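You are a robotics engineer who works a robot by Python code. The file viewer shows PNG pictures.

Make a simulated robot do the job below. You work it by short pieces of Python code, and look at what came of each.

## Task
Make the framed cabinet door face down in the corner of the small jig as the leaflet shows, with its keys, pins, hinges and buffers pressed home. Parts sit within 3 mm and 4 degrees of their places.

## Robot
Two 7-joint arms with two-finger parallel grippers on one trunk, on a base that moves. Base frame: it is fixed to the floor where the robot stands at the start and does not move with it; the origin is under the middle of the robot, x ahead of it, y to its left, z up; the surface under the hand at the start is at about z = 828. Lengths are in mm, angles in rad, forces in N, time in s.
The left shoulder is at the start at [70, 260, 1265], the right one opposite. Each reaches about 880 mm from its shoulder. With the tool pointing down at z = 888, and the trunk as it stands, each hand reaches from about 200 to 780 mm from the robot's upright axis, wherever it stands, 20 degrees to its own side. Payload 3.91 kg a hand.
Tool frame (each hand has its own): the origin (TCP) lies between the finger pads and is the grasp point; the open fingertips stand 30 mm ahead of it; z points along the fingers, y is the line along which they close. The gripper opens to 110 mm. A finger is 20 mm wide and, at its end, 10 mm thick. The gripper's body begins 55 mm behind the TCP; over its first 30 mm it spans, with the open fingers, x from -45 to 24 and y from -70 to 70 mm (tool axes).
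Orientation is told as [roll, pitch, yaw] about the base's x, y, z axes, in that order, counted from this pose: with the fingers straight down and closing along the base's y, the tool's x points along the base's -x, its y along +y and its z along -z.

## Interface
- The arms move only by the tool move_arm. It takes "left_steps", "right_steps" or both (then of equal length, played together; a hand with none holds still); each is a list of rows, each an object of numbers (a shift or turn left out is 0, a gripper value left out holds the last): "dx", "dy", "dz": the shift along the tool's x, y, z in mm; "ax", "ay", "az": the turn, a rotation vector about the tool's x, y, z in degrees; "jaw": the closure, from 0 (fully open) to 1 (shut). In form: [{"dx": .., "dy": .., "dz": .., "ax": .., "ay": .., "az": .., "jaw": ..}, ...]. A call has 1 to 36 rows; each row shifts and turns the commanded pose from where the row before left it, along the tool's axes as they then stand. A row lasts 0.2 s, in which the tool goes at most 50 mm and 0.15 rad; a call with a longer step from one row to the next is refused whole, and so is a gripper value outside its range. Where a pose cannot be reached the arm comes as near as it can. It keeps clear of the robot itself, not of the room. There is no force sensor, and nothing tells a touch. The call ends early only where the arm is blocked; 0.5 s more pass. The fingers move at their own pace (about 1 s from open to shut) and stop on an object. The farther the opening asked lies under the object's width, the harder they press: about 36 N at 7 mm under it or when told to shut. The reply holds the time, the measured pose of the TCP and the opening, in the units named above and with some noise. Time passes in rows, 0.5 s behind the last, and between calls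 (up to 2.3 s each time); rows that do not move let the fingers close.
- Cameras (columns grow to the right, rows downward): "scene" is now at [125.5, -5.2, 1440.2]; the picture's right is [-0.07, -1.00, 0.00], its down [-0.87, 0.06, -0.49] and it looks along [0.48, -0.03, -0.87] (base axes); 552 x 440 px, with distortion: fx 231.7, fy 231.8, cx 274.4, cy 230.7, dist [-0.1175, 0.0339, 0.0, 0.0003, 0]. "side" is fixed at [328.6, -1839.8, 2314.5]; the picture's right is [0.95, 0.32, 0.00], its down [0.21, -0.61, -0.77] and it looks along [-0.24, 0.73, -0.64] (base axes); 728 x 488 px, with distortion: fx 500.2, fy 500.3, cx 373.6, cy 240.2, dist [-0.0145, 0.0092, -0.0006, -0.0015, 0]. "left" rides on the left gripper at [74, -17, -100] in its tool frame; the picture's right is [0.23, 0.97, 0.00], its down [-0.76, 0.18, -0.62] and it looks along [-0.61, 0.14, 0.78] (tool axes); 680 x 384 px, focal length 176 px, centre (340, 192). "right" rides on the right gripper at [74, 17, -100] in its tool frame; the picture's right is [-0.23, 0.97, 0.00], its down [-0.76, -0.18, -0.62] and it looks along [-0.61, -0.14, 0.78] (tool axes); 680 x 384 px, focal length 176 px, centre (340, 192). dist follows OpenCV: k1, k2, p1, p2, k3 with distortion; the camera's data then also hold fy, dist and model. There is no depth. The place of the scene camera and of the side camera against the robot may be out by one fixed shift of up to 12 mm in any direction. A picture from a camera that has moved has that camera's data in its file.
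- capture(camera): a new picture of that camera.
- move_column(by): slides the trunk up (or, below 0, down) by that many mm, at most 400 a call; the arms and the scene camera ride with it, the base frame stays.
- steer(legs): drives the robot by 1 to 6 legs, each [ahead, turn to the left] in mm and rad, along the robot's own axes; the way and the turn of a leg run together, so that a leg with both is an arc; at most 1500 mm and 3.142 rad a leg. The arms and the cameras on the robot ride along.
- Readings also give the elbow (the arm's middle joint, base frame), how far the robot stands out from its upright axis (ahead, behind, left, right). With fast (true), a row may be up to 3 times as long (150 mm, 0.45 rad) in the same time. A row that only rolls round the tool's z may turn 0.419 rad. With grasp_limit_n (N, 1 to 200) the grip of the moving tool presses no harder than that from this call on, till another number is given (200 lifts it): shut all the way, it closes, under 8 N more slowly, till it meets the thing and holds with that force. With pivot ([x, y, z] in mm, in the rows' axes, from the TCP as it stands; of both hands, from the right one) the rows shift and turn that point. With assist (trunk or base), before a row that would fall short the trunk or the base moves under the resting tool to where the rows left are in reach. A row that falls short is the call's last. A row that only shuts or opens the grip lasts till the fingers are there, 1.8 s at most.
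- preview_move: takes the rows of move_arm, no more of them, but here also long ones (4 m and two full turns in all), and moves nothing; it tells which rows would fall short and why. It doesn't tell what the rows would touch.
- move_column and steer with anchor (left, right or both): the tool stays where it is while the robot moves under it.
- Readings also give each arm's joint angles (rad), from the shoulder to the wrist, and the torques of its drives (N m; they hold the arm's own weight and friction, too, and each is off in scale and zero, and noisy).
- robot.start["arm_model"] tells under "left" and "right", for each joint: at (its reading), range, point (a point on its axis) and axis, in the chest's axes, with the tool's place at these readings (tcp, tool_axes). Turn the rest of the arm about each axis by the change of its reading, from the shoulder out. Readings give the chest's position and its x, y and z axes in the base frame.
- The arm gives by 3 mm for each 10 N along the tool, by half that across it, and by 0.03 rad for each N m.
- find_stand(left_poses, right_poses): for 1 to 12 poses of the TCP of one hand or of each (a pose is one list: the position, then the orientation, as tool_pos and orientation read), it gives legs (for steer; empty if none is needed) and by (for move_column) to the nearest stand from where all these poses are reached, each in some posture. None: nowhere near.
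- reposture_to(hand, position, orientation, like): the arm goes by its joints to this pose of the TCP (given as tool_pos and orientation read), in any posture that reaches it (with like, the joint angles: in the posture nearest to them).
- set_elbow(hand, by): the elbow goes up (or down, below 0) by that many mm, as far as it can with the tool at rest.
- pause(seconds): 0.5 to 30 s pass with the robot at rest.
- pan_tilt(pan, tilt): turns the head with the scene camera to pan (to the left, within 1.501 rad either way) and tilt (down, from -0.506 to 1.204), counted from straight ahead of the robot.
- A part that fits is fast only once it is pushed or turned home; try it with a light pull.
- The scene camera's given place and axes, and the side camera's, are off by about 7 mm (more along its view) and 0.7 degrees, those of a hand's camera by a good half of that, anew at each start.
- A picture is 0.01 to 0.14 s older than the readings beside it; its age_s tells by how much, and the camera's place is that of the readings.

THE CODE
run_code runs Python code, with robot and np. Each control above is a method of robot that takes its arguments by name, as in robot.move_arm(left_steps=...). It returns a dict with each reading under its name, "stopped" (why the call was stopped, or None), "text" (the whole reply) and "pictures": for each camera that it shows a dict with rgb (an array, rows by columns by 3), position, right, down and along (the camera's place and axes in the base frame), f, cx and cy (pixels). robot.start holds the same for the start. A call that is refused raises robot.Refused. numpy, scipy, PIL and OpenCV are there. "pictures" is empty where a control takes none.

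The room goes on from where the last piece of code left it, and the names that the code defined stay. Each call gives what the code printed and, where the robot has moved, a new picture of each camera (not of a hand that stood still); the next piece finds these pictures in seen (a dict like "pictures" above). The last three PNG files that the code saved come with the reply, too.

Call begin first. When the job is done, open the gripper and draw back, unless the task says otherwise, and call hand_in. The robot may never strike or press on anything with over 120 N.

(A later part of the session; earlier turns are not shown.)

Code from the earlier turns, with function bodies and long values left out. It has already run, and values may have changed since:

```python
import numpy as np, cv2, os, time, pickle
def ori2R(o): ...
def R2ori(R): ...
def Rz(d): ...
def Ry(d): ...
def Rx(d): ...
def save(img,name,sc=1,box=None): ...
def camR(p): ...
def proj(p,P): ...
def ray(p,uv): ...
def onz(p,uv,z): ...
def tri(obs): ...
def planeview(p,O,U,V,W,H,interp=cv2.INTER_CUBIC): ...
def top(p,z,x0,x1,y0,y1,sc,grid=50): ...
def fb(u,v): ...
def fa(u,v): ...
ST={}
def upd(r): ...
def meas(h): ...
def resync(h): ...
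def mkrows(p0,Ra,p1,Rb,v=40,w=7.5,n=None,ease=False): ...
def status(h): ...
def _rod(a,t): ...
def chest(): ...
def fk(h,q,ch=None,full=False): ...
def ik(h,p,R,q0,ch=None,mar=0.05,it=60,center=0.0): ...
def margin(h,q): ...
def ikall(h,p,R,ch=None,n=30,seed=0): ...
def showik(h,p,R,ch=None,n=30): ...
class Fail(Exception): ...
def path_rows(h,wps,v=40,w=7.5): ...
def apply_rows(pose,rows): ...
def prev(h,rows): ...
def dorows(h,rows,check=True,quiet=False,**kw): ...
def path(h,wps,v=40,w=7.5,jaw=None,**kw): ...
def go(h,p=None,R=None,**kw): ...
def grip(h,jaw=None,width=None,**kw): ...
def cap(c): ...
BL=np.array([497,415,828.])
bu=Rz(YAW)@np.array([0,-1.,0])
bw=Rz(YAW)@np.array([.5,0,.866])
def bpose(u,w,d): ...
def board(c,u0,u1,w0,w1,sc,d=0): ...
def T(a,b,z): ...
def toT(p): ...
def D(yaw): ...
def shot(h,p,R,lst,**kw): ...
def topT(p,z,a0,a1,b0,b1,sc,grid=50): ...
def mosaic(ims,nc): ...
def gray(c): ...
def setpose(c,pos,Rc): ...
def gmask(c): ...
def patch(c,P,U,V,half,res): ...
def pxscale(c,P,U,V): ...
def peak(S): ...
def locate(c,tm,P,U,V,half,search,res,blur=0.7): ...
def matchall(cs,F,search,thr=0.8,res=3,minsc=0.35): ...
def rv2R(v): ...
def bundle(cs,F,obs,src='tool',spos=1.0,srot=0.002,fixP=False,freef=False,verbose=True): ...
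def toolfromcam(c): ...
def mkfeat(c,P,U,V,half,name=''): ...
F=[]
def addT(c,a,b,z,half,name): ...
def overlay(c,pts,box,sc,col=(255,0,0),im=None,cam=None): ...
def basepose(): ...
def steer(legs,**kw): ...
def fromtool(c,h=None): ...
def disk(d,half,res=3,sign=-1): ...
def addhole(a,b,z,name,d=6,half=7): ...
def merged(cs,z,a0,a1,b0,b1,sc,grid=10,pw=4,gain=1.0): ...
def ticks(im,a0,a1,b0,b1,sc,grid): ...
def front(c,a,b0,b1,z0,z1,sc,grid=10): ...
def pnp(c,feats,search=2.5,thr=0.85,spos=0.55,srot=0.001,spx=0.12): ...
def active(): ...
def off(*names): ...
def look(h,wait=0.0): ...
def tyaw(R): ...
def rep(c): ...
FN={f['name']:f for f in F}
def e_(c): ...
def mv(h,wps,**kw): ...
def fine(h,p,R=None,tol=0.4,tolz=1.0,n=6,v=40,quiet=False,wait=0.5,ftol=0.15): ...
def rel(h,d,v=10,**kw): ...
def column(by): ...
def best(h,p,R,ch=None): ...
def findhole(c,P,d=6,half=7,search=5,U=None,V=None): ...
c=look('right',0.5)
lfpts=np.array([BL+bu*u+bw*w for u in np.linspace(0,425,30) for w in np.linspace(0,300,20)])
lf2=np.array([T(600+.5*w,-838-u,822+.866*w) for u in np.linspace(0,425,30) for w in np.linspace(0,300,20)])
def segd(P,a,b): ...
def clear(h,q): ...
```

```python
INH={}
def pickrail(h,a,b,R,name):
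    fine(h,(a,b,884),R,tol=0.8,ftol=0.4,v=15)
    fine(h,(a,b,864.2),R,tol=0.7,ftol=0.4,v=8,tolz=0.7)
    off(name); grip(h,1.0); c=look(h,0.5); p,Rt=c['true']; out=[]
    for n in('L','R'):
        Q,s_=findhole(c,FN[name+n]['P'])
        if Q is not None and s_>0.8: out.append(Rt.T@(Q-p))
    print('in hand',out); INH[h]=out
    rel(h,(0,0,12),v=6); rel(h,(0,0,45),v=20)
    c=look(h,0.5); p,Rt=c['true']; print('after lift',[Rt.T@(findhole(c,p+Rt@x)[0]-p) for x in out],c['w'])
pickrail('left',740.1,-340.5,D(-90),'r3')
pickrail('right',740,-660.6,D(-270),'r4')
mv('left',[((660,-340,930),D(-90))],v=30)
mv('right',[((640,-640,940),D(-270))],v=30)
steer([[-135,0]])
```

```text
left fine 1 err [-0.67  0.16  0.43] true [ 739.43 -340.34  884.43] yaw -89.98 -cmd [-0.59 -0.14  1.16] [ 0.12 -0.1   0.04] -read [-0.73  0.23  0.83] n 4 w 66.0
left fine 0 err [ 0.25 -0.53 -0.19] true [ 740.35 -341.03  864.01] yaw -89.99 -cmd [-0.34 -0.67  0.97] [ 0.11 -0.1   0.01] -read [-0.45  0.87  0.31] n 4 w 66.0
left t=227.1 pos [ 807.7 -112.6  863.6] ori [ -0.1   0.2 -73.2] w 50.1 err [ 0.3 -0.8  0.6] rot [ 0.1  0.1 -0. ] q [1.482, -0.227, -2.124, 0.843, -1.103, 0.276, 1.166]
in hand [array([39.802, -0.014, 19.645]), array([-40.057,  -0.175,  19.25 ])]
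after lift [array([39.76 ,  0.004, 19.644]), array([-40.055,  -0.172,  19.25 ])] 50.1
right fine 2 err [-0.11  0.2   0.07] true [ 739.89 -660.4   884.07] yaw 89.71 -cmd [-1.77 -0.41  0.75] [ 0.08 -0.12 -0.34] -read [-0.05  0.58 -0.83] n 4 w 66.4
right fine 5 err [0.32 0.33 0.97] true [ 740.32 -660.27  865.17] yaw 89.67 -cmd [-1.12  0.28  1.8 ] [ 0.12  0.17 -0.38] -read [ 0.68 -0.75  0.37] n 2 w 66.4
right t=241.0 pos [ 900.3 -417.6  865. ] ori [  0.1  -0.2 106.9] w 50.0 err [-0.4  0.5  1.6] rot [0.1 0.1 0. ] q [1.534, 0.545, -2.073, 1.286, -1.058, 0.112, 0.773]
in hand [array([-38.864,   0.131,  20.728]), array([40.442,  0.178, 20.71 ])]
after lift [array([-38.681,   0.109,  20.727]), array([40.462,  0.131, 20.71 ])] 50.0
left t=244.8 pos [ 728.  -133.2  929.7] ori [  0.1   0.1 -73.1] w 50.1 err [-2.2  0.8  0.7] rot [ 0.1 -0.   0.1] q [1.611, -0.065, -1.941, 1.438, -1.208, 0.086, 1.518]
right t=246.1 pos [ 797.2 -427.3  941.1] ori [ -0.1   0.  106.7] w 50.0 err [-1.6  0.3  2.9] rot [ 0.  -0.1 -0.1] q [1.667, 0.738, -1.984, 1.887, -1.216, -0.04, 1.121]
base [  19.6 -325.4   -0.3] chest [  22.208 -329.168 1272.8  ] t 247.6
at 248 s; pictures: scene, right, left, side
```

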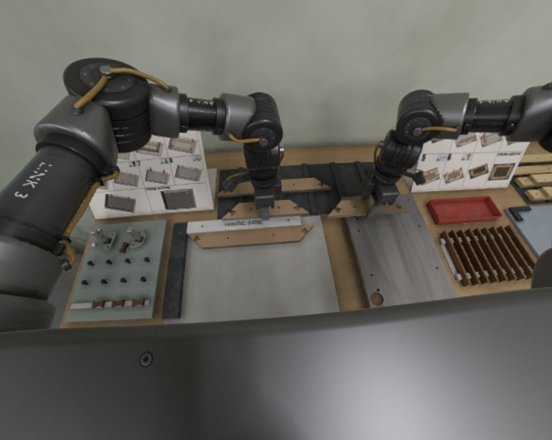

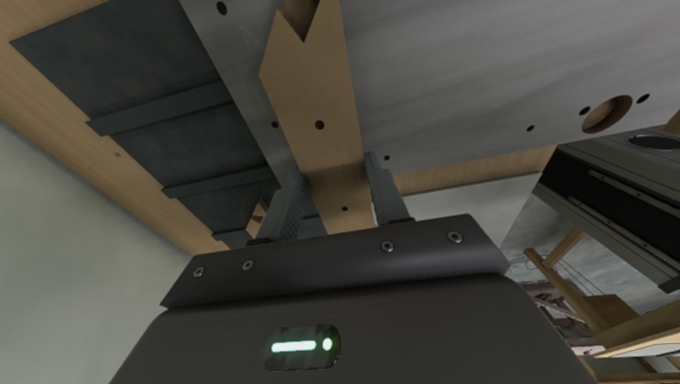

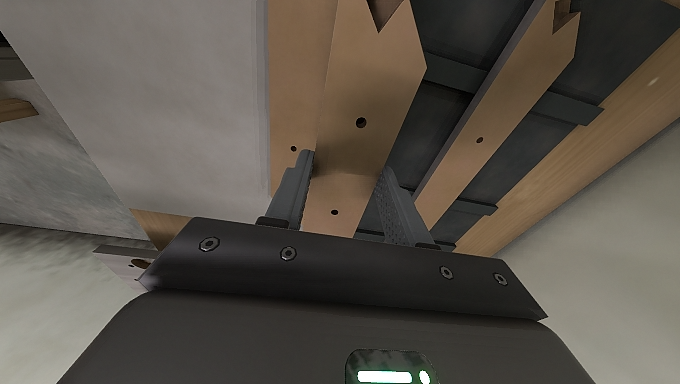

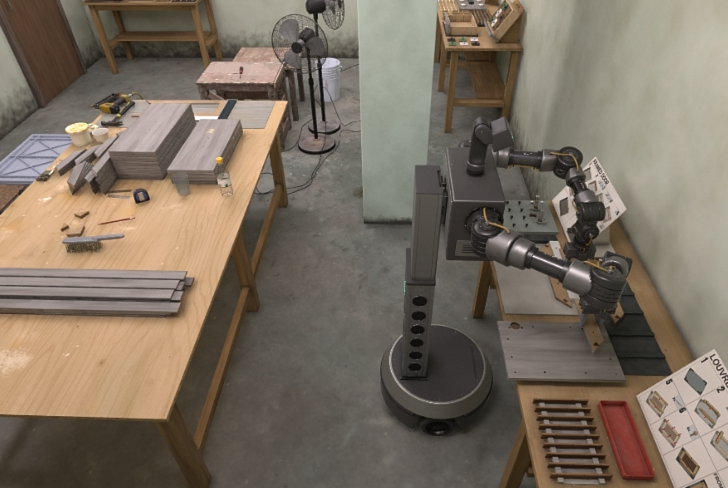

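```python
mv('left',[((400,-200,920),D(-135)),((356,-135,900),D(-180))],v=25,w=5)
fine('left',(356,-135.5,878),D(-180),tol=0.8,ftol=0.5,v=15)
c=fine('left',(356,-135.5,861.5),D(-180),tol=0.8,ftol=0.5,v=8,tolz=0.7)
rel('left',(0,0,-1.8),v=2); grip('left',width=59); rel('left',(0,0,28),v=12)
c=look('left',0.5); print(rep(c),[toT(findhole(c,T(a,-135.5,840.3))[0]) for a in(396,316) if findhole(c,T(a,-135.5,840.3))[0] is not None])
save(topT(c,840.3,220,520,-300,-40,3,20),'a.png')
```

```text
left t=251.6 pos [378.2 -26.1 901.7] ori [   0.     0.1 -163.4] w 50.1 err [-1.8 -0.5  2.7] rot [ 0.  -0.1 -0.2] q [1.59, 0.421, -2.126, 2.37, -1.157, -0.372, 0.3]
left fine 1 err [-0.34 -0.45  0.76] true [ 355.66 -135.95  878.76] yaw 179.91 -cmd [-2.02  0.32  2.67] [-0.16 -0.12 -0.16] -read [-0.09  0.5   0.26] n 1 w 50.1
left fine 1 err [ 0.47  0.4  -0.46] true [ 356.47 -135.1   861.04] yaw -179.99 -cmd [-0.99 -0.05  0.19] [-0.13 -0.17  0.04] -read [ 0.06 -0.86 -0.46] n 1 w 50.1
left t=257.5 pos [379.  -25.1 860.3] ori [   0.     0.2 -163.2] w 59.4 err [-2.2  0.9  1.2] rot [ 0.  -0.2  0. ] q [1.482, 0.429, -2.145, 2.271, -1.129, -0.445, 0.199]
true [ 355.38 -133.62  889.41] yaw -179.97 -cmd [-2.09  1.43  2.36] [ 0.02 -0.18  0.06] -read [0.08 1.54 0.51] n 1 w 59.4 [array([ 396.568, -133.496,  840.3  ]), array([ 316.727, -133.46 ,  840.3  ])]
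at 259 s; pictures: scene, left, side, a.png
```

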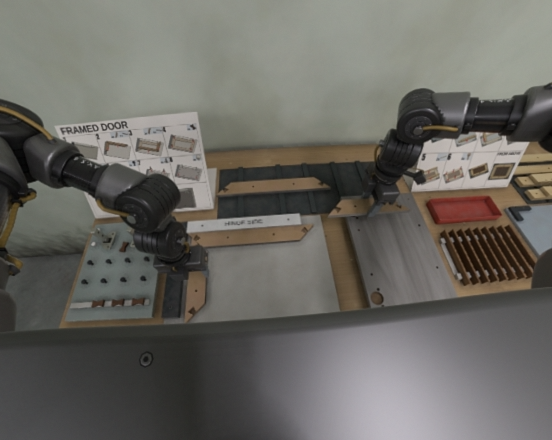

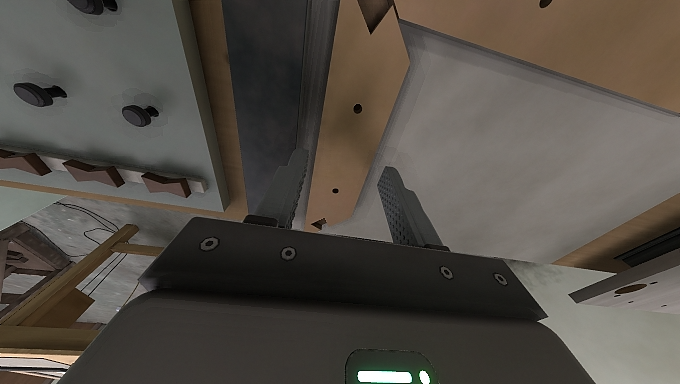

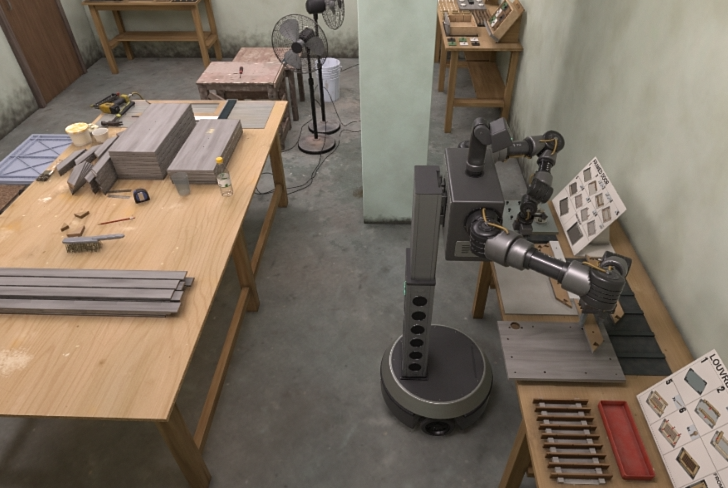

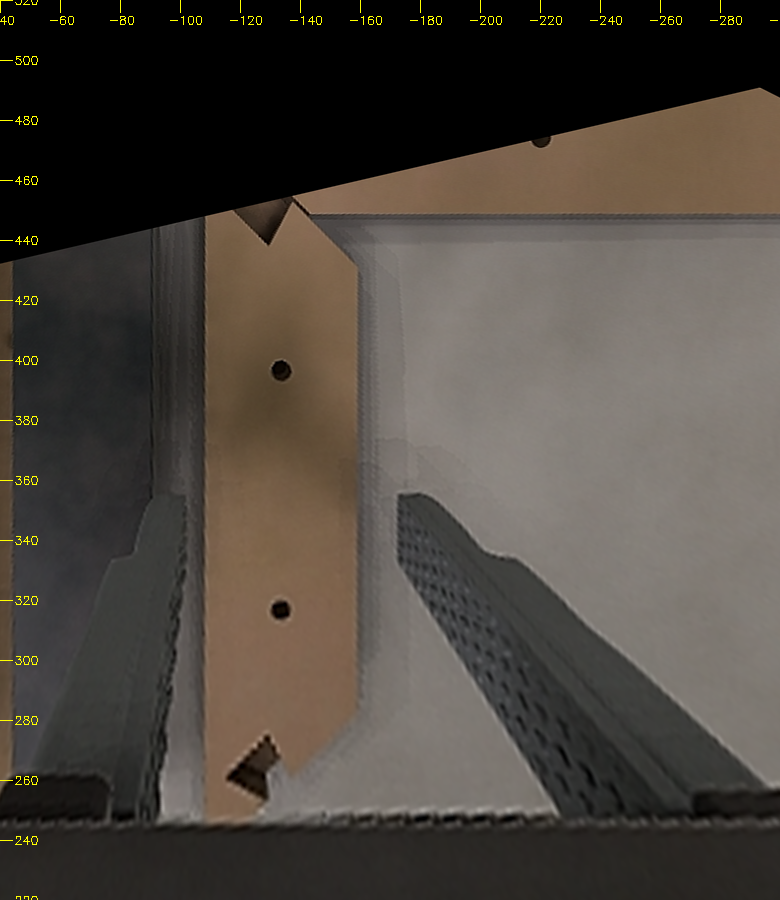

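```python
mv('left',[((380,-175,900),D(-180))],jaw=1.0)
steer([[-110,0]])
mv('left',[((357,-178,890),D(-180))])
fine('left',(357,-178,862.5),D(-180),tol=1.2,ftol=0.6,v=10,tolz=0.8)
mv('left',[((357,-156,862.5),None)],v=5); mv('left',[((357,-150.5,862.5),None)],v=2)
def holes(c,pts,z=840.3,**kw):
    out=[]
    for a,b in pts:
        Q,s_=findhole(c,T(a,b,z),**kw); out.append(np.round(toT(Q)[:2],2) if (Q is not None and s_>0.8) else None)
    return out
c=look('left',0.5); print(rep(c),holes(c,[(396.6,-118.3),(316.6,-118.3),(474,-220.5)]))
rel('left',(0,-8,0)); rel('left',(0,0,30),v=20)
mv('left',[((241,-133,892),D(-135))])
c=fine('left',(241,-133,880),D(-135),tol=1.2,ftol=0.6,v=10)
save(topT(c,840.3,200,400,-220,-40,5,20),'a.png')
```

```text
left t=260.4 pos [413.4 -59.  901.9] ori [   0.     0.1 -163.1] w 0.1 err [-1.9 -1.6  2.1] rot [ 0.  -0.1  0.1] q [1.581, 0.326, -2.061, 2.253, -1.175, -0.291, 0.304]
base [ -94.1 -323.7   -0.5] chest [ -93.526 -328.801 1270.5  ] t 262.0
left t=263.1 pos [396.2 -65.9 888.9] ori [   0.    -0.2 -163.2] w 0.1 err [ 2.1  1.  -0.9] rot [-0.   0.2  0. ] q [1.571, 0.351, -2.03, 1.904, -1.133, -0.143, -0.042]
left fine 1 err [-0.55 -0.75  0.6 ] true [ 356.45 -178.75  863.1 ] yaw -179.98 -cmd [ 0.42 -0.14 -0.91] [-0.06 -0.    0.04] -read [0. 0. 0.] n 0 w 0.1
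left t=267.2 pos [387.4 -45.  862.8] ori [   0.2    0.  -163.2] w 0.1 err [ 1.   1.1 -0.6] rot [-0.2 -0.   0. ] q [1.518, 0.4, -2.056, 1.887, -1.1, -0.197, -0.112]
left t=268.0 pos [386.2 -41.6 862.2] ori [   0.3   -0.1 -163.1] w 0.1 err [ 1.4 -0.7 -1.2] rot [-0.3 -0.   0.1] q [1.518, 0.415, -2.056, 1.892, -1.093, -0.199, -0.124]
true [ 357.72 -151.35  862.2 ] yaw -179.92 -cmd [ 1.14 -0.99 -1.21] [-0.4   0.06  0.1 ] -read [-0.  0.  0.] n 0 w 0.1 [array([ 396.8 , -117.09]), array([ 317.08, -117.07]), None]
left t=272.2 pos [270.  -55.9 892.5] ori [  -0.1   -0.5 -118.2] w 0.1 err [ 1.3  1.8 -0.4] rot [-0.4  0.3 -0. ] q [1.545, 0.457, -2.049, 2.382, -1.23, -0.361, 1.089]
left fine 2 err [ 0.35 -0.04 -0.9 ] true [ 241.35 -133.04  879.1 ] yaw -135.00 -cmd [ 0.47  0.92 -2.07] [-0.2   0.45 -0.  ] -read [ 0.  0. -0.] n 0 w 0.1
at 276 s; pictures: scene, right, left, side, a.png
```

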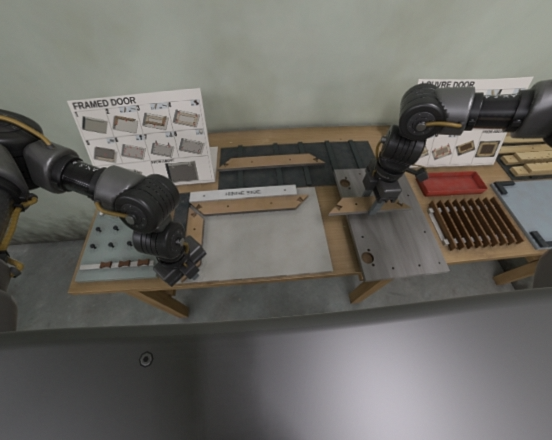

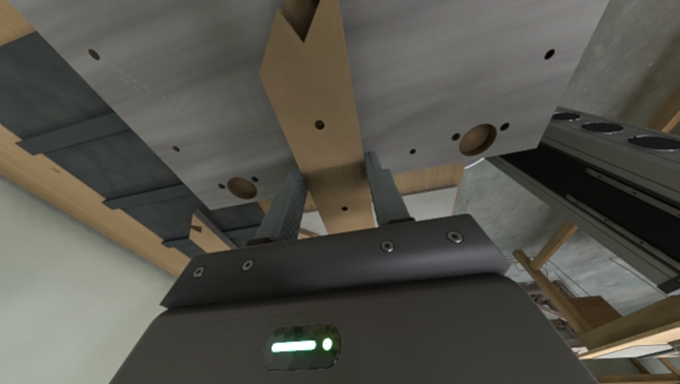

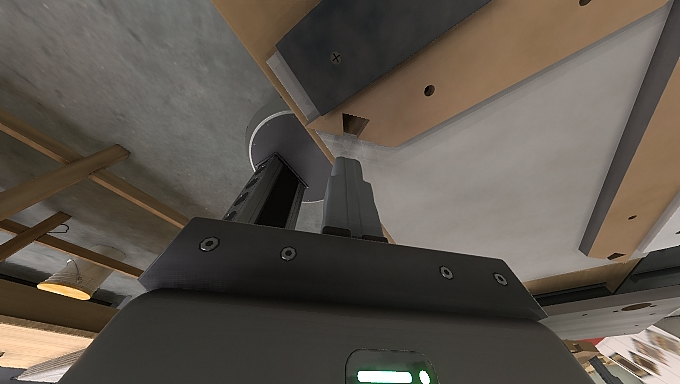

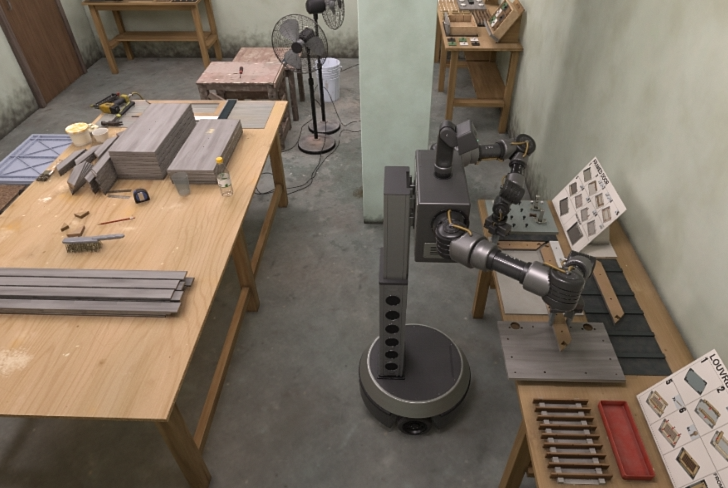

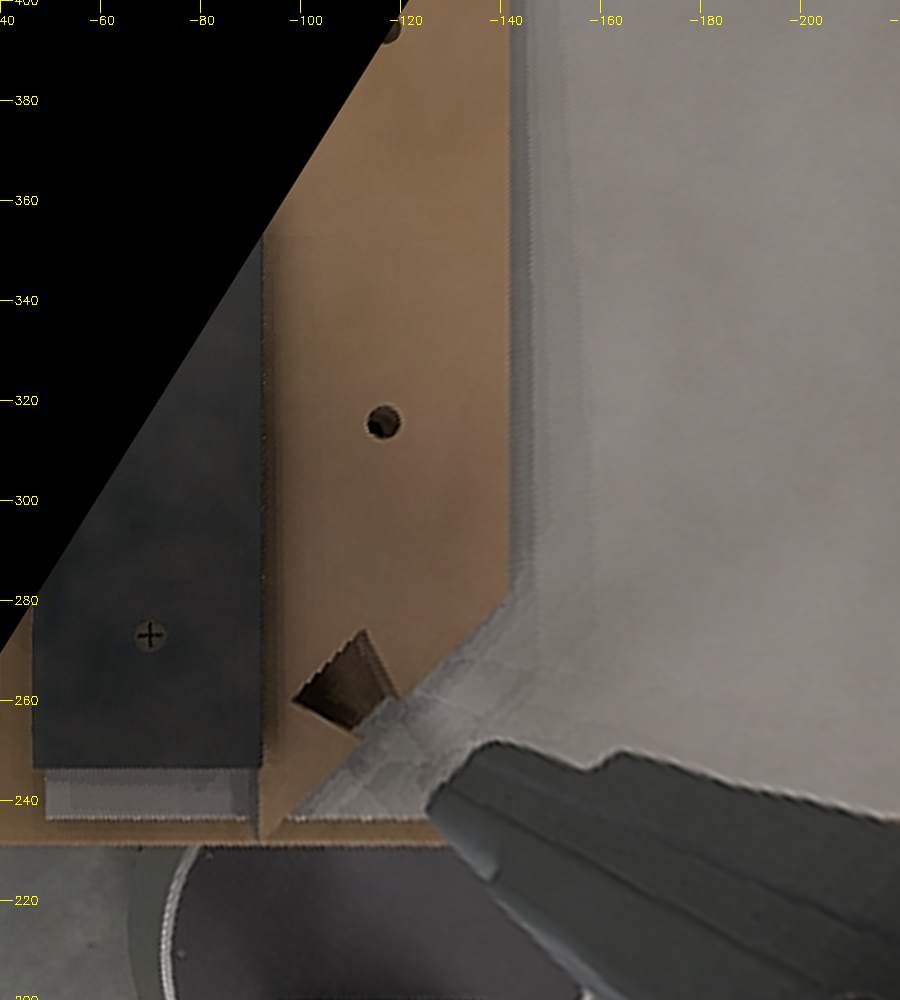

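```python
c=fine('left',(241,-131,862.8),D(-135),tol=1.2,ftol=0.6,v=8)
mv('left',[((247,-125,862.8),None),((263,-125,862.8),None)],v=3)
c=look('left',0.5); print(rep(c),holes(c,[(331,-118.3),(411,-118.3),(474,-220.5)]))
mv('left',[((268.5,-124.3,862.8),None)],v=2)
c=look('left',0.5); print(rep(c),holes(c,[(333.6,-118.3),(413.6,-118.3),(474,-220.5)]))
rel('left',(-8,-6,0)); rel('left',(0,0,40),v=20)
mv('left',[((420,-170,910),D(-160))])
c=look('left',0.5); print(rep(c),holes(c,[(333.6,-118.3),(413.6,-118.3),(474,-220.5),(474,-360.5)]))
save(topT(c,840.3,420,520,-180,-80,9,10),'a.png')
```

```text
left fine 2 err [-0.48 -0.64  0.7 ] true [ 240.52 -131.64  863.5 ] yaw -135.00 -cmd [-0.48 -0.88  0.61] [-0.2   0.45 -0.  ] -read [0. 0. 0.] n 0 w 0.1
left t=281.5 pos [288.5 -43.9 862.4] ori [   0.1   -0.6 -118.3] w 0.1 err [ 0.4 -1.2  0.2] rot [-0.6  0.2 -0.1] q [1.473, 0.508, -2.046, 2.243, -1.192, -0.38, 0.901]
true [ 263.91 -125.43  862.4 ] yaw -135.00 -cmd [ 0.43 -1.32  0.21] [-0.49  0.32 -0.  ] -read [0. 0. 0.] n 0 w 0.1 [array([ 329.19, -118.61]), None, None]
left t=282.9 pos [294.  -41.7 862.2] ori [   0.1   -0.7 -118.3] w 0.1 err [ 0.8 -1.3  0. ] rot [-0.7  0.2 -0.1] q [1.475, 0.513, -2.04, 2.227, -1.187, -0.367, 0.88]
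true [ 269.4 -124.9  862.2] yaw -135.12 -cmd [ 0.42 -1.48  0.01] [-0.57  0.41 -0.12] -read [-0. -0.  0.] n 0 w 0.1 [array([ 334.57, -118.08]), None, None]
left t=286.9 pos [451.8 -39.7 908.4] ori [  -0.1   -0.3 -143.1] w 0.1 err [ 0.4  0.7 -1. ] rot [-0.1  0.3  0.1] q [1.63, 0.351, -1.997, 1.709, -1.164, 0.005, 0.133]
true [ 421.46 -168.6   908.66] yaw -159.84 -cmd [ 0.97  0.52 -0.73] [0.02 0.24 0.16] -read [0.4  0.31 0.56] n 7 w 0.1 [array([ 334.04, -117.65]), array([ 413.98, -117.71]), array([ 473.93, -220.44]), array([ 473.85, -359.89])]
at 287 s; pictures: scene, left, side, a.png
```

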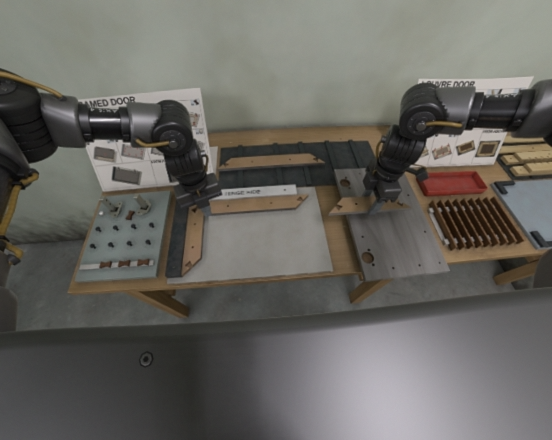

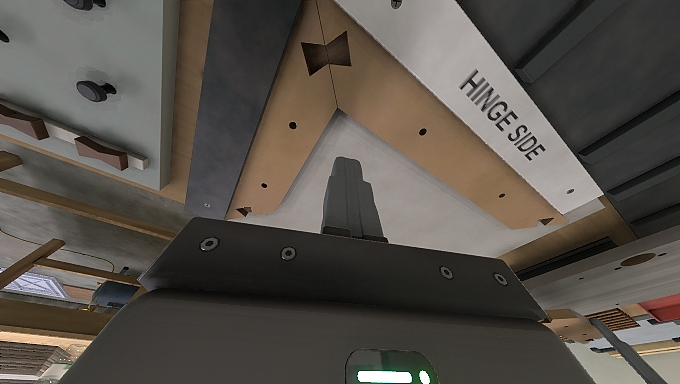

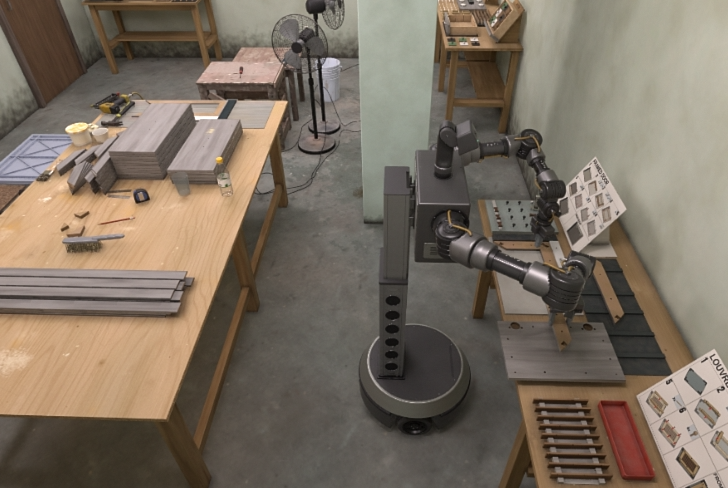

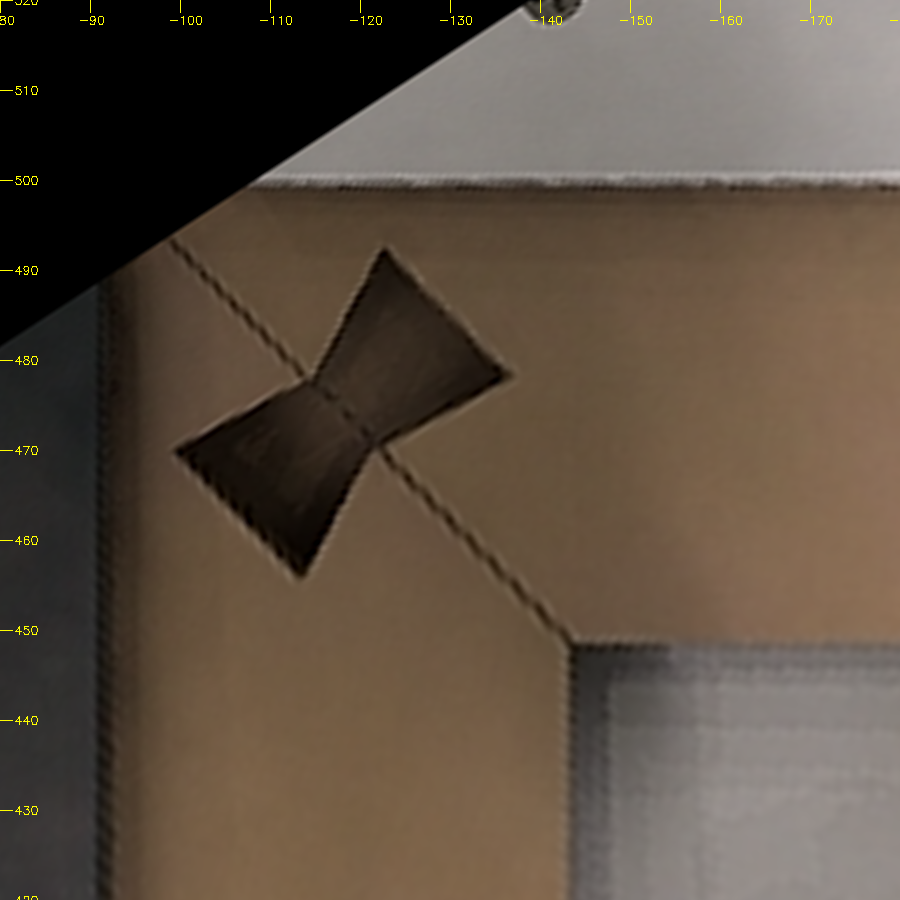

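```python
def sethole(name,a,b,z=840.3,d=6,half=7):
    for f in F:
        if f['name']==name: f['P']=T(a,b,z); f['on']=True; return
    addhole(a,b,z,name,d,half); FN[name]=F[-1]
sethole('fL',474.0,-220.5); sethole('fR',474.05,-360.45); sethole('lF',414.0,-117.7); sethole('lN',334.0,-117.7)
mv('left',[((380,-60,950),D(-160))])
mv('right',[((380,-480,915),D(-225)),((368,-464,895),D(-180))],v=25,w=5)
fine('right',(368,-463,878),D(-180),tol=0.8,ftol=0.5,v=15)
c=fine('right',(369,-462.5,862.8),D(-180),tol=0.5,ftol=0.3,v=8,tolz=0.6)
print(holes(c,[(410,-462.5),(330,-462.5)],842))
save(topT(c,840.3,400,520,-520,-400,7,10),'a.png')
```

```text
left t=288.6 pos [381.3  52.2 949.7] ori [   0.1   -0.1 -143.1] w 0.1 err [-0.  -1.2  0.3] rot [-0.2  0.   0.1] q [1.745, 0.665, -2.021, 1.991, -1.203, -0.007, 0.082]
right t=292.8 pos [ 488.5 -337.   892.7] ori [   0.    -0.1 -163.1] w 50.0 err [ 0.9  0.8 -0.5] rot [-0.   0.1  0.1] q [1.606, 0.283, -2.051, 1.848, -1.108, -0.091, -0.045]
right fine 3 err [-0.4  -0.03 -0.37] true [ 367.6  -463.03  877.63] yaw -179.95 -cmd [ 1.85  0.76 -1.88] [-0.15  0.17  0.15] -read [ 0.42  0.58 -0.27] n 5 w 50.0
right fine 5 err [ 0.74 -0.86  1.03] true [ 369.74 -463.36  863.83] yaw 179.95 -cmd [ 2.07 -0.07 -0.68] [ 0.    0.11 -0.19] -read [ 1.28 -0.2   0.13] n 1 w 50.0
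[array([ 409.9 , -463.33]), array([ 329.5 , -463.15])]
at 304 s; pictures: scene, right, left, side, a.png
```

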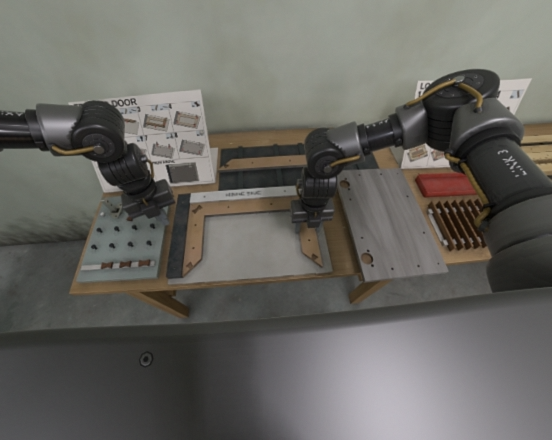

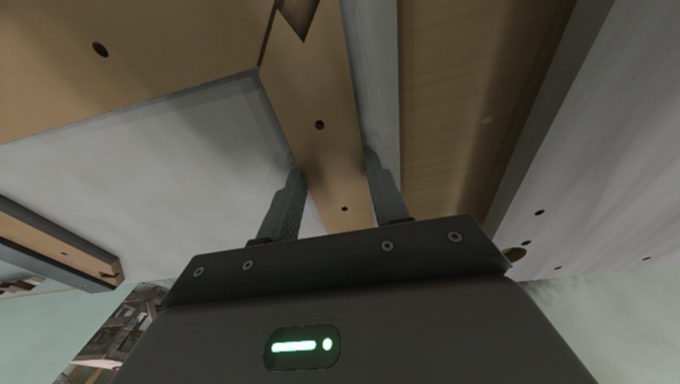

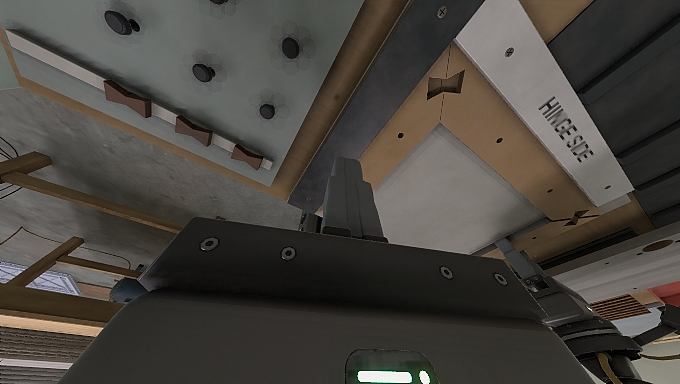

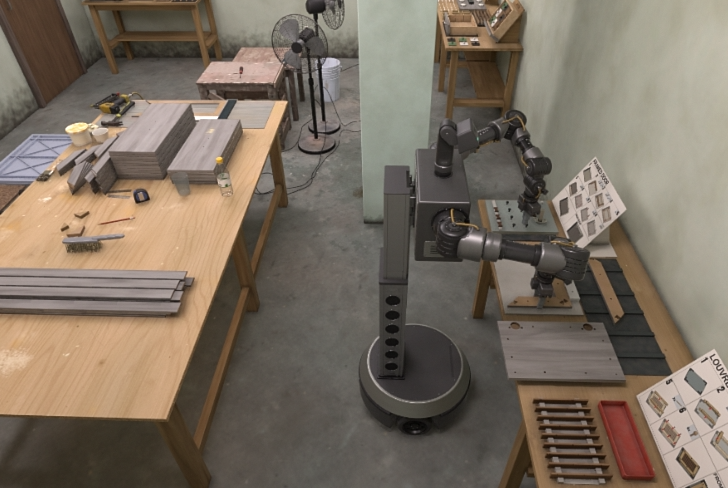

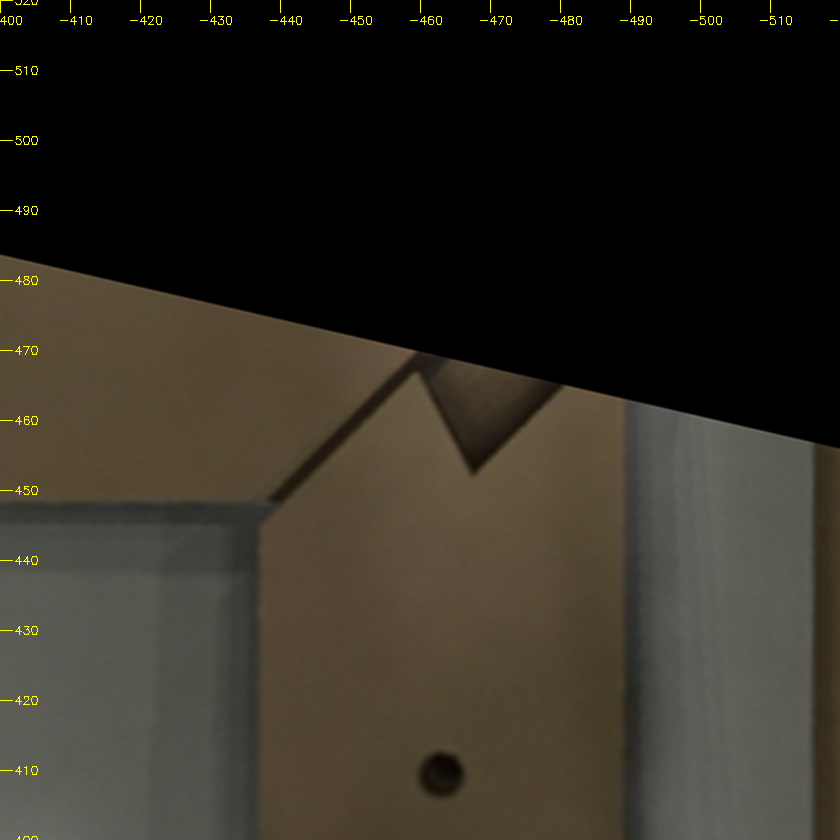

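```python
mv('right',[((369.5,-463,861.2),None)],v=2)
c=look('right',0.5); print(rep(c),holes(c,[(410,-462.5),(330,-462.5)],840.5))
mv('right',[((373.4,-463,861.2),None)],v=1.5)
c=look('right',0.5); print(rep(c),holes(c,[(414,-462.5),(334,-462.5)],840.5))
grip('right',width=64); rel('right',(0,0,30),v=15)
mv('right',[((440,-440,915),D(-180))])
c=look('right',0.5); print(rep(c),holes(c,[(414,-462.5),(334,-462.5),(474,-360.5),(474,-220.5)]))
save(topT(c,840.3,400,520,-520,-400,7,10),'a.png')
```

```text
right t=304.4 pos [ 487.7 -336.5  861.6] ori [   0.1   -0.1 -163.2] w 50.0 err [ 2.2  0.5 -0.3] rot [-0.1  0.1 -0.2] q [1.541, 0.271, -2.068, 1.798, -1.084, -0.134, -0.079]
true [ 369.37 -461.99  861.18] yaw 179.98 -cmd [ 1.94  0.94 -0.7 ] [-0.04  0.18 -0.16] -read [-0.16  1.08 -0.42] n 4 w 50.0 [array([ 409.84, -462.2 ]), array([ 330.13, -461.99])]
right t=305.7 pos [ 489.  -335.2  861.3] ori [   0.    -0.1 -163.2] w 50.0 err [-0.3  0.6 -0.6] rot [-0.   0.1 -0.2] q [1.543, 0.269, -2.068, 1.784, -1.082, -0.127, -0.087]
true [ 372.61 -461.99  861.23] yaw 179.88 -cmd [ 1.28  0.94 -0.65] [ 0.02  0.12 -0.26] -read [ 1.36  0.24 -0.07] n 3 w 50.0 [array([ 413.07, -462.21]), array([ 333.4, -461.9])]
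right t=306.8 pos [ 490.7 -334.2  860.4] ori [   0.1   -0.2 -162.8] w 64.2 err [ 1.4  1.6 -1.5] rot [-0.2  0.2  0.3] q [1.541, 0.267, -2.07, 1.78, -1.08, -0.127, -0.098]
right t=308.8 pos [ 548.1 -295.9  915. ] ori [   0.1   -0.3 -163.1] w 64.2 err [ 1.7 -1.3 -0.7] rot [-0.1  0.3  0.1] q [1.674, 0.183, -2.056, 1.571, -1.107, 0.106, -0.192]
true [ 440.16 -439.87  913.96] yaw -179.96 -cmd [ 2.23  0.06 -1.72] [-0.06  0.21  0.04] -read [ 1.08  1.48 -0.84] n 8 w 64.2 [array([ 413.21, -462.42]), array([ 333.62, -462.42]), array([ 474.15, -360.6 ]), array([ 473.9 , -220.53])]
at 309 s; pictures: scene, right, side, a.png
```

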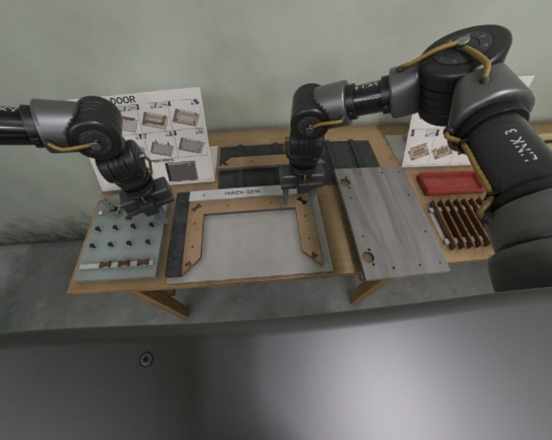

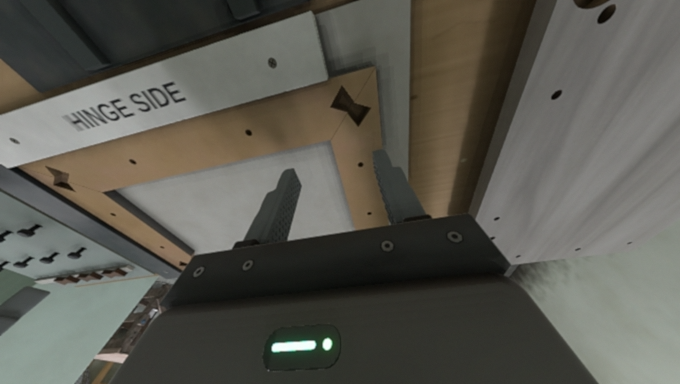

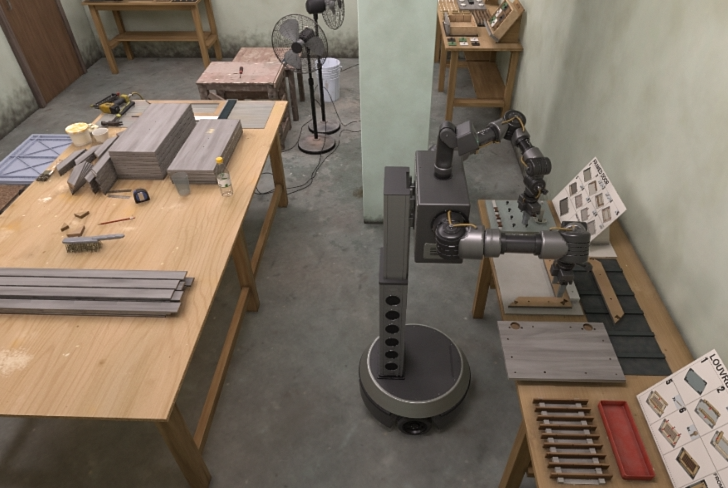

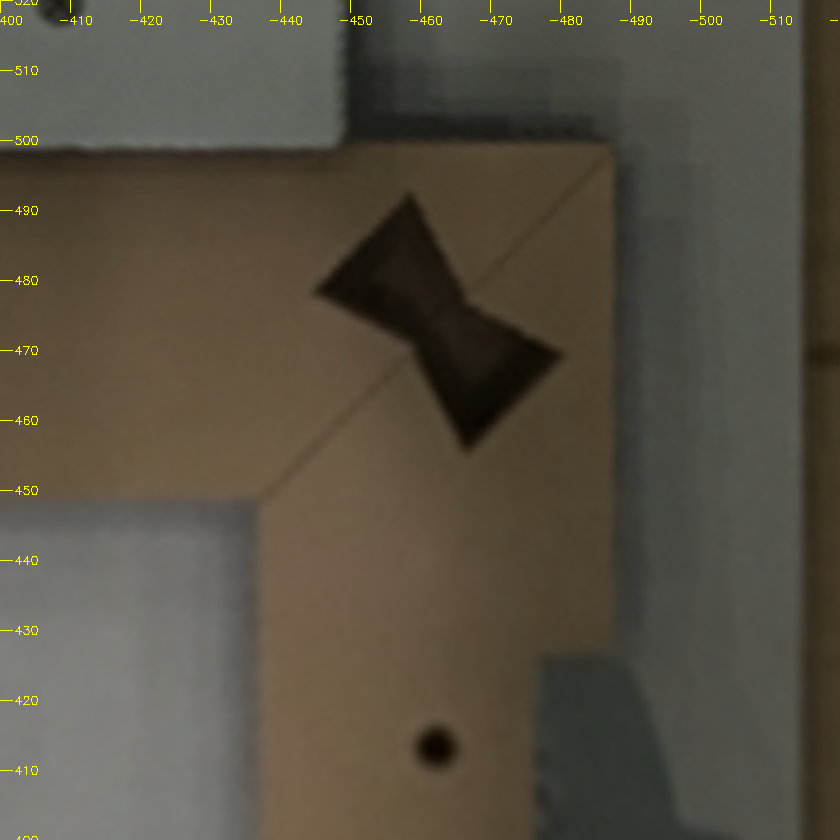

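```python
mv('right',[((380,-600,960),D(-180))])
mv('left',[((370,-300,940),D(-90))],jaw=1-70/110)
steer([[225,0]])
mv('left',[((664,-375.4,905),D(-90))],v=30)
print(clear('left',ST['left_joint angles']))
pickrail('left',664.1,-375.4,D(-90),'r2')
mv('left',[((560,-330,930),D(-90))],v=30)
steer([[-225,0]])
```

```text
right t=310.7 pos [ 536.3 -465.5  960.8] ori [  -0.1   -0.2 -163.1] w 64.2 err [ 1.1 -0.4  0.1] rot [0.  0.2 0.1] q [1.798, 0.635, -2.094, 1.986, -1.145, 0.017, -0.272]
left t=313.4 pos [ 441.5 -176.7  937.6] ori [ -0.1   0.1 -73.2] w 70.1 err [ 0.4  2.6 -1.8] rot [0.1 0.1 0. ] q [1.649, 0.056, -1.936, 1.735, -1.206, 0.021, 1.677]
base [ 130.1 -334.4   -0.2] chest [ 126.743 -330.645 1268.1  ] t 315.2
left t=316.7 pos [ 745.8 -166.1  901.8] ori [ -0.1   0.1 -73.3] w 70.1 err [ 1.4  0.4 -2.6] rot [ 0.   0.1 -0.1] q [1.567, -0.204, -2.018, 1.133, -1.162, 0.182, 1.381]
{'leaf': 90, 'wall': 92, 'elbow': array([ 566., -176., 1254.])}
left fine 2 err [0.24 0.11 0.57] true [ 664.34 -375.29  884.57] yaw -90.08 -cmd [ 2.68  1.24 -0.95] [ 0.05  0.02 -0.19] -read [-0.82  0.19 -0.33] n 4 w 70.1
left fine 1 err [-0.04  0.59 -0.04] true [ 664.06 -374.81  864.16] yaw -90.10 -cmd [ 2.36  2.48 -1.43] [ 0.12 -0.   -0.19] -read [0.6  0.78 0.06] n 2 w 70.1
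left t=324.4 pos [ 744.1 -168.   863.9] ori [  0.    0.1 -73.3] w 50.6 err [ 1.6  1.9 -1.7] rot [ 0.1  0.  -0.2] q [1.491, -0.229, -2.056, 1.054, -1.122, 0.154, 1.344]
in hand [array([69.602, -0.333, 19.382])]
after lift [array([69.568, -0.302, 19.382])] 50.6
left t=328.7 pos [ 631.6 -155.9  930. ] ori [ -0.3  -0.1 -73.3] w 50.6 err [ 1.7  1.2 -1.4] rot [-0.1  0.3 -0.1] q [1.602, -0.021, -1.902, 1.761, -1.236, -0.028, 1.778]
base [ -92.7 -327.3    0.1] chest [ -91.026 -328.825 1273.1  ] t 330.5
at 331 s; pictures: scene, right, left, side
```

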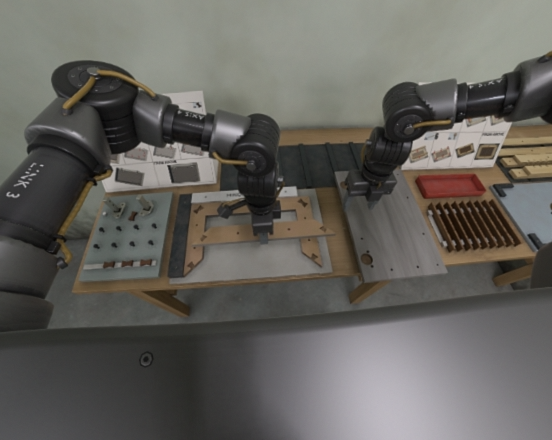

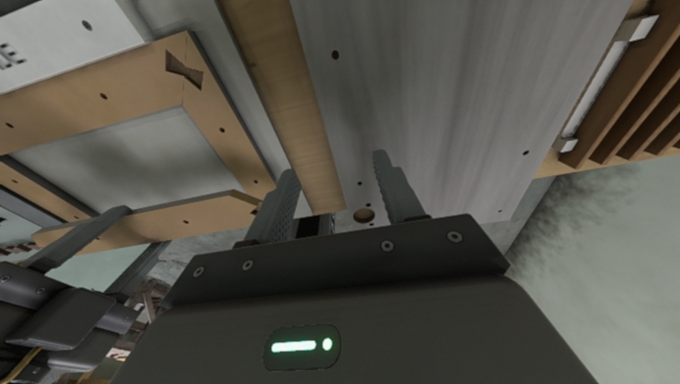

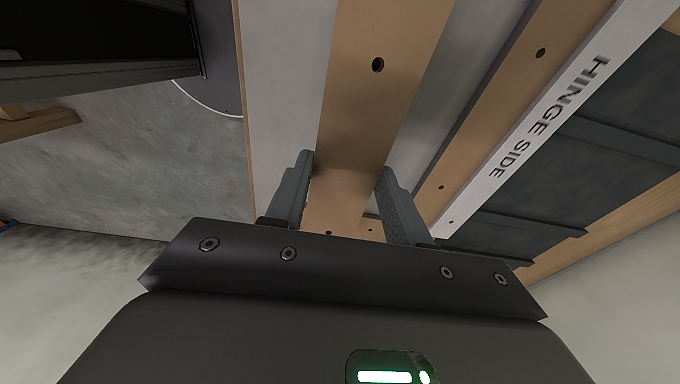

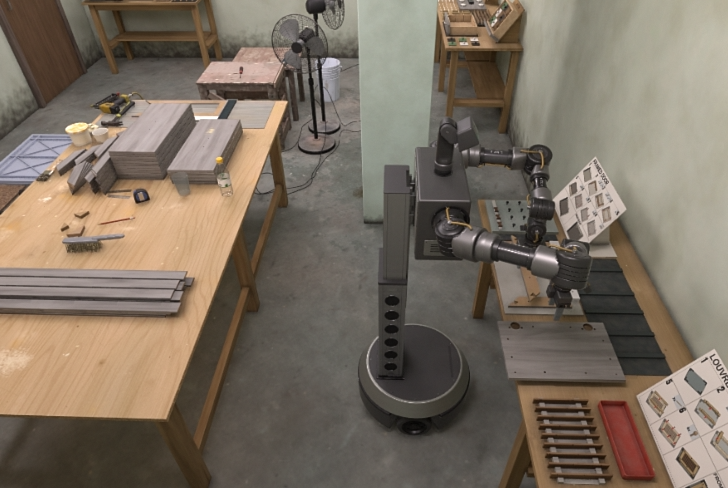

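```python
sethole('rF',413.25,-462.4); sethole('rN',333.4,-462.4)
mv('left',[((268,-290,900),D(-90))],v=25)
fine('left',(267,-290.2,878),D(-90),tol=0.8,ftol=0.3,v=15)
c=fine('left',(267.5,-290.2,860.6),D(-90),tol=0.7,ftol=0.3,v=6,tolz=0.6)
mv('left',[((272.5,-290.2,860.0),None)],v=1.5)
c=look('left',0.5); print(rep(c),holes(c,[(272,-220.5)]))
grip('left',width=64); rel('left',(0,0,30),v=15)
def survey_frame(h='left',views=(((300,-170,925),-110),((420,-170,915),-160),((430,-420,925),-200),((300,-410,925),-250))):
    cs=[]
    for p,y in views:
        mv(h,[(p,D(y))],quiet=True); cs.append(look(h,0.6))
    return cs
cs=survey_frame()
NOMH=dict(fL=(474,-220.5),fR=(474,-360.5),lF=(414,-117.7),lN=(334,-117.7),rF=(414,-462.8),rN=(334,-462.8),nL=(273.8,-220.5),nR=(273.8,-360.5))
for c in cs: print(c['nobs'],{k:v for k,v in zip(NOMH,holes(c,NOMH.values())) if v is not None})
CORN=dict(FL=(474.1,-118),FR=(474.1,-462.8),NL=(273.8,-118),NR=(273.8,-462.8))
def corners(cs,z=840.3,r=34,sc=9): return mosaic([merged(cs,z,a-r,a+r,b-r,b+r,sc,pw=10,gain=1.4) for a,b in CORN.values()],2)
save(corners(cs),'a.png')
```

```text
left t=331.8 pos [ 335.  -202.6  902.4] ori [ -0.1  -0.2 -73.3] w 50.6 err [-3.8  0.6  1. ] rot [-0.2  0.1 -0.1] q [1.55, 0.01, -1.991, 2.033, -1.196, -0.202, 1.988]
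left fine 1 err [-0.39  0.04 -0.66] true [ 266.61 -290.16  877.34] yaw -89.80 -cmd [-1.83  1.21 -0.02] [-0.14  0.07  0.04] -read [0.38 0.91 0.74] n 4 w 50.6
left fine 1 err [ 0.32 -0.13  0.02] true [ 267.82 -290.33  860.62] yaw -90.29 -cmd [-1.48  0.3   0.44] [-0.12  0.05 -0.14] -read [-0.2  -1.02  0.12] n 1 w 50.6
left t=337.7 pos [ 344.1 -199.6  859.5] ori [ -0.1  -0.1 -73.5] w 50.6 err [-2.1 -0.7 -0.1] rot [-0.1  0.  -0.1] q [1.463, 0.014, -2.04, 1.923, -1.159, -0.26, 1.878]
true [ 272.13 -290.41  859.9 ] yaw -90.26 -cmd [-1.85  0.1   0.34] [-0.11 -0.08 -0.11] -read [ 0.13 -0.1   0.4 ] n 1 w 50.6 [array([ 272.25, -220.85])]
left t=338.8 pos [ 344.6 -199.4  859.3] ori [  0.    0.  -73.5] w 64.5 err [-1.6 -0.5 -0.3] rot [ 0.  -0.  -0.2] q [1.463, 0.014, -2.04, 1.922, -1.159, -0.26, 1.876]
7 {'fL': array([ 473.75, -220.5 ]), 'lF': array([ 413.98, -117.83]), 'lN': array([ 334.03, -117.59]), 'nL': array([ 272.45, -220.09])}
10 {'fL': array([ 473.92, -220.31]), 'fR': array([ 473.95, -359.92]), 'lF': array([ 414.14, -117.51]), 'rF': array([ 412.99, -460.95])}
14 {'fL': array([ 473.88, -220.43]), 'fR': array([ 474.08, -360.47]), 'lF': array([ 414.09, -117.55]), 'lN': array([ 334.3 , -117.46]), 'rF': array([ 413.2 , -461.87])}
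7 {'fL': array([ 473.97, -220.84]), 'fR': array([ 473.9 , -360.33]), 'rN': array([ 333.35, -462.4 ]), 'nR': array([ 272.62, -360.75])}
at 351 s; pictures: scene, left, side, a.png
```

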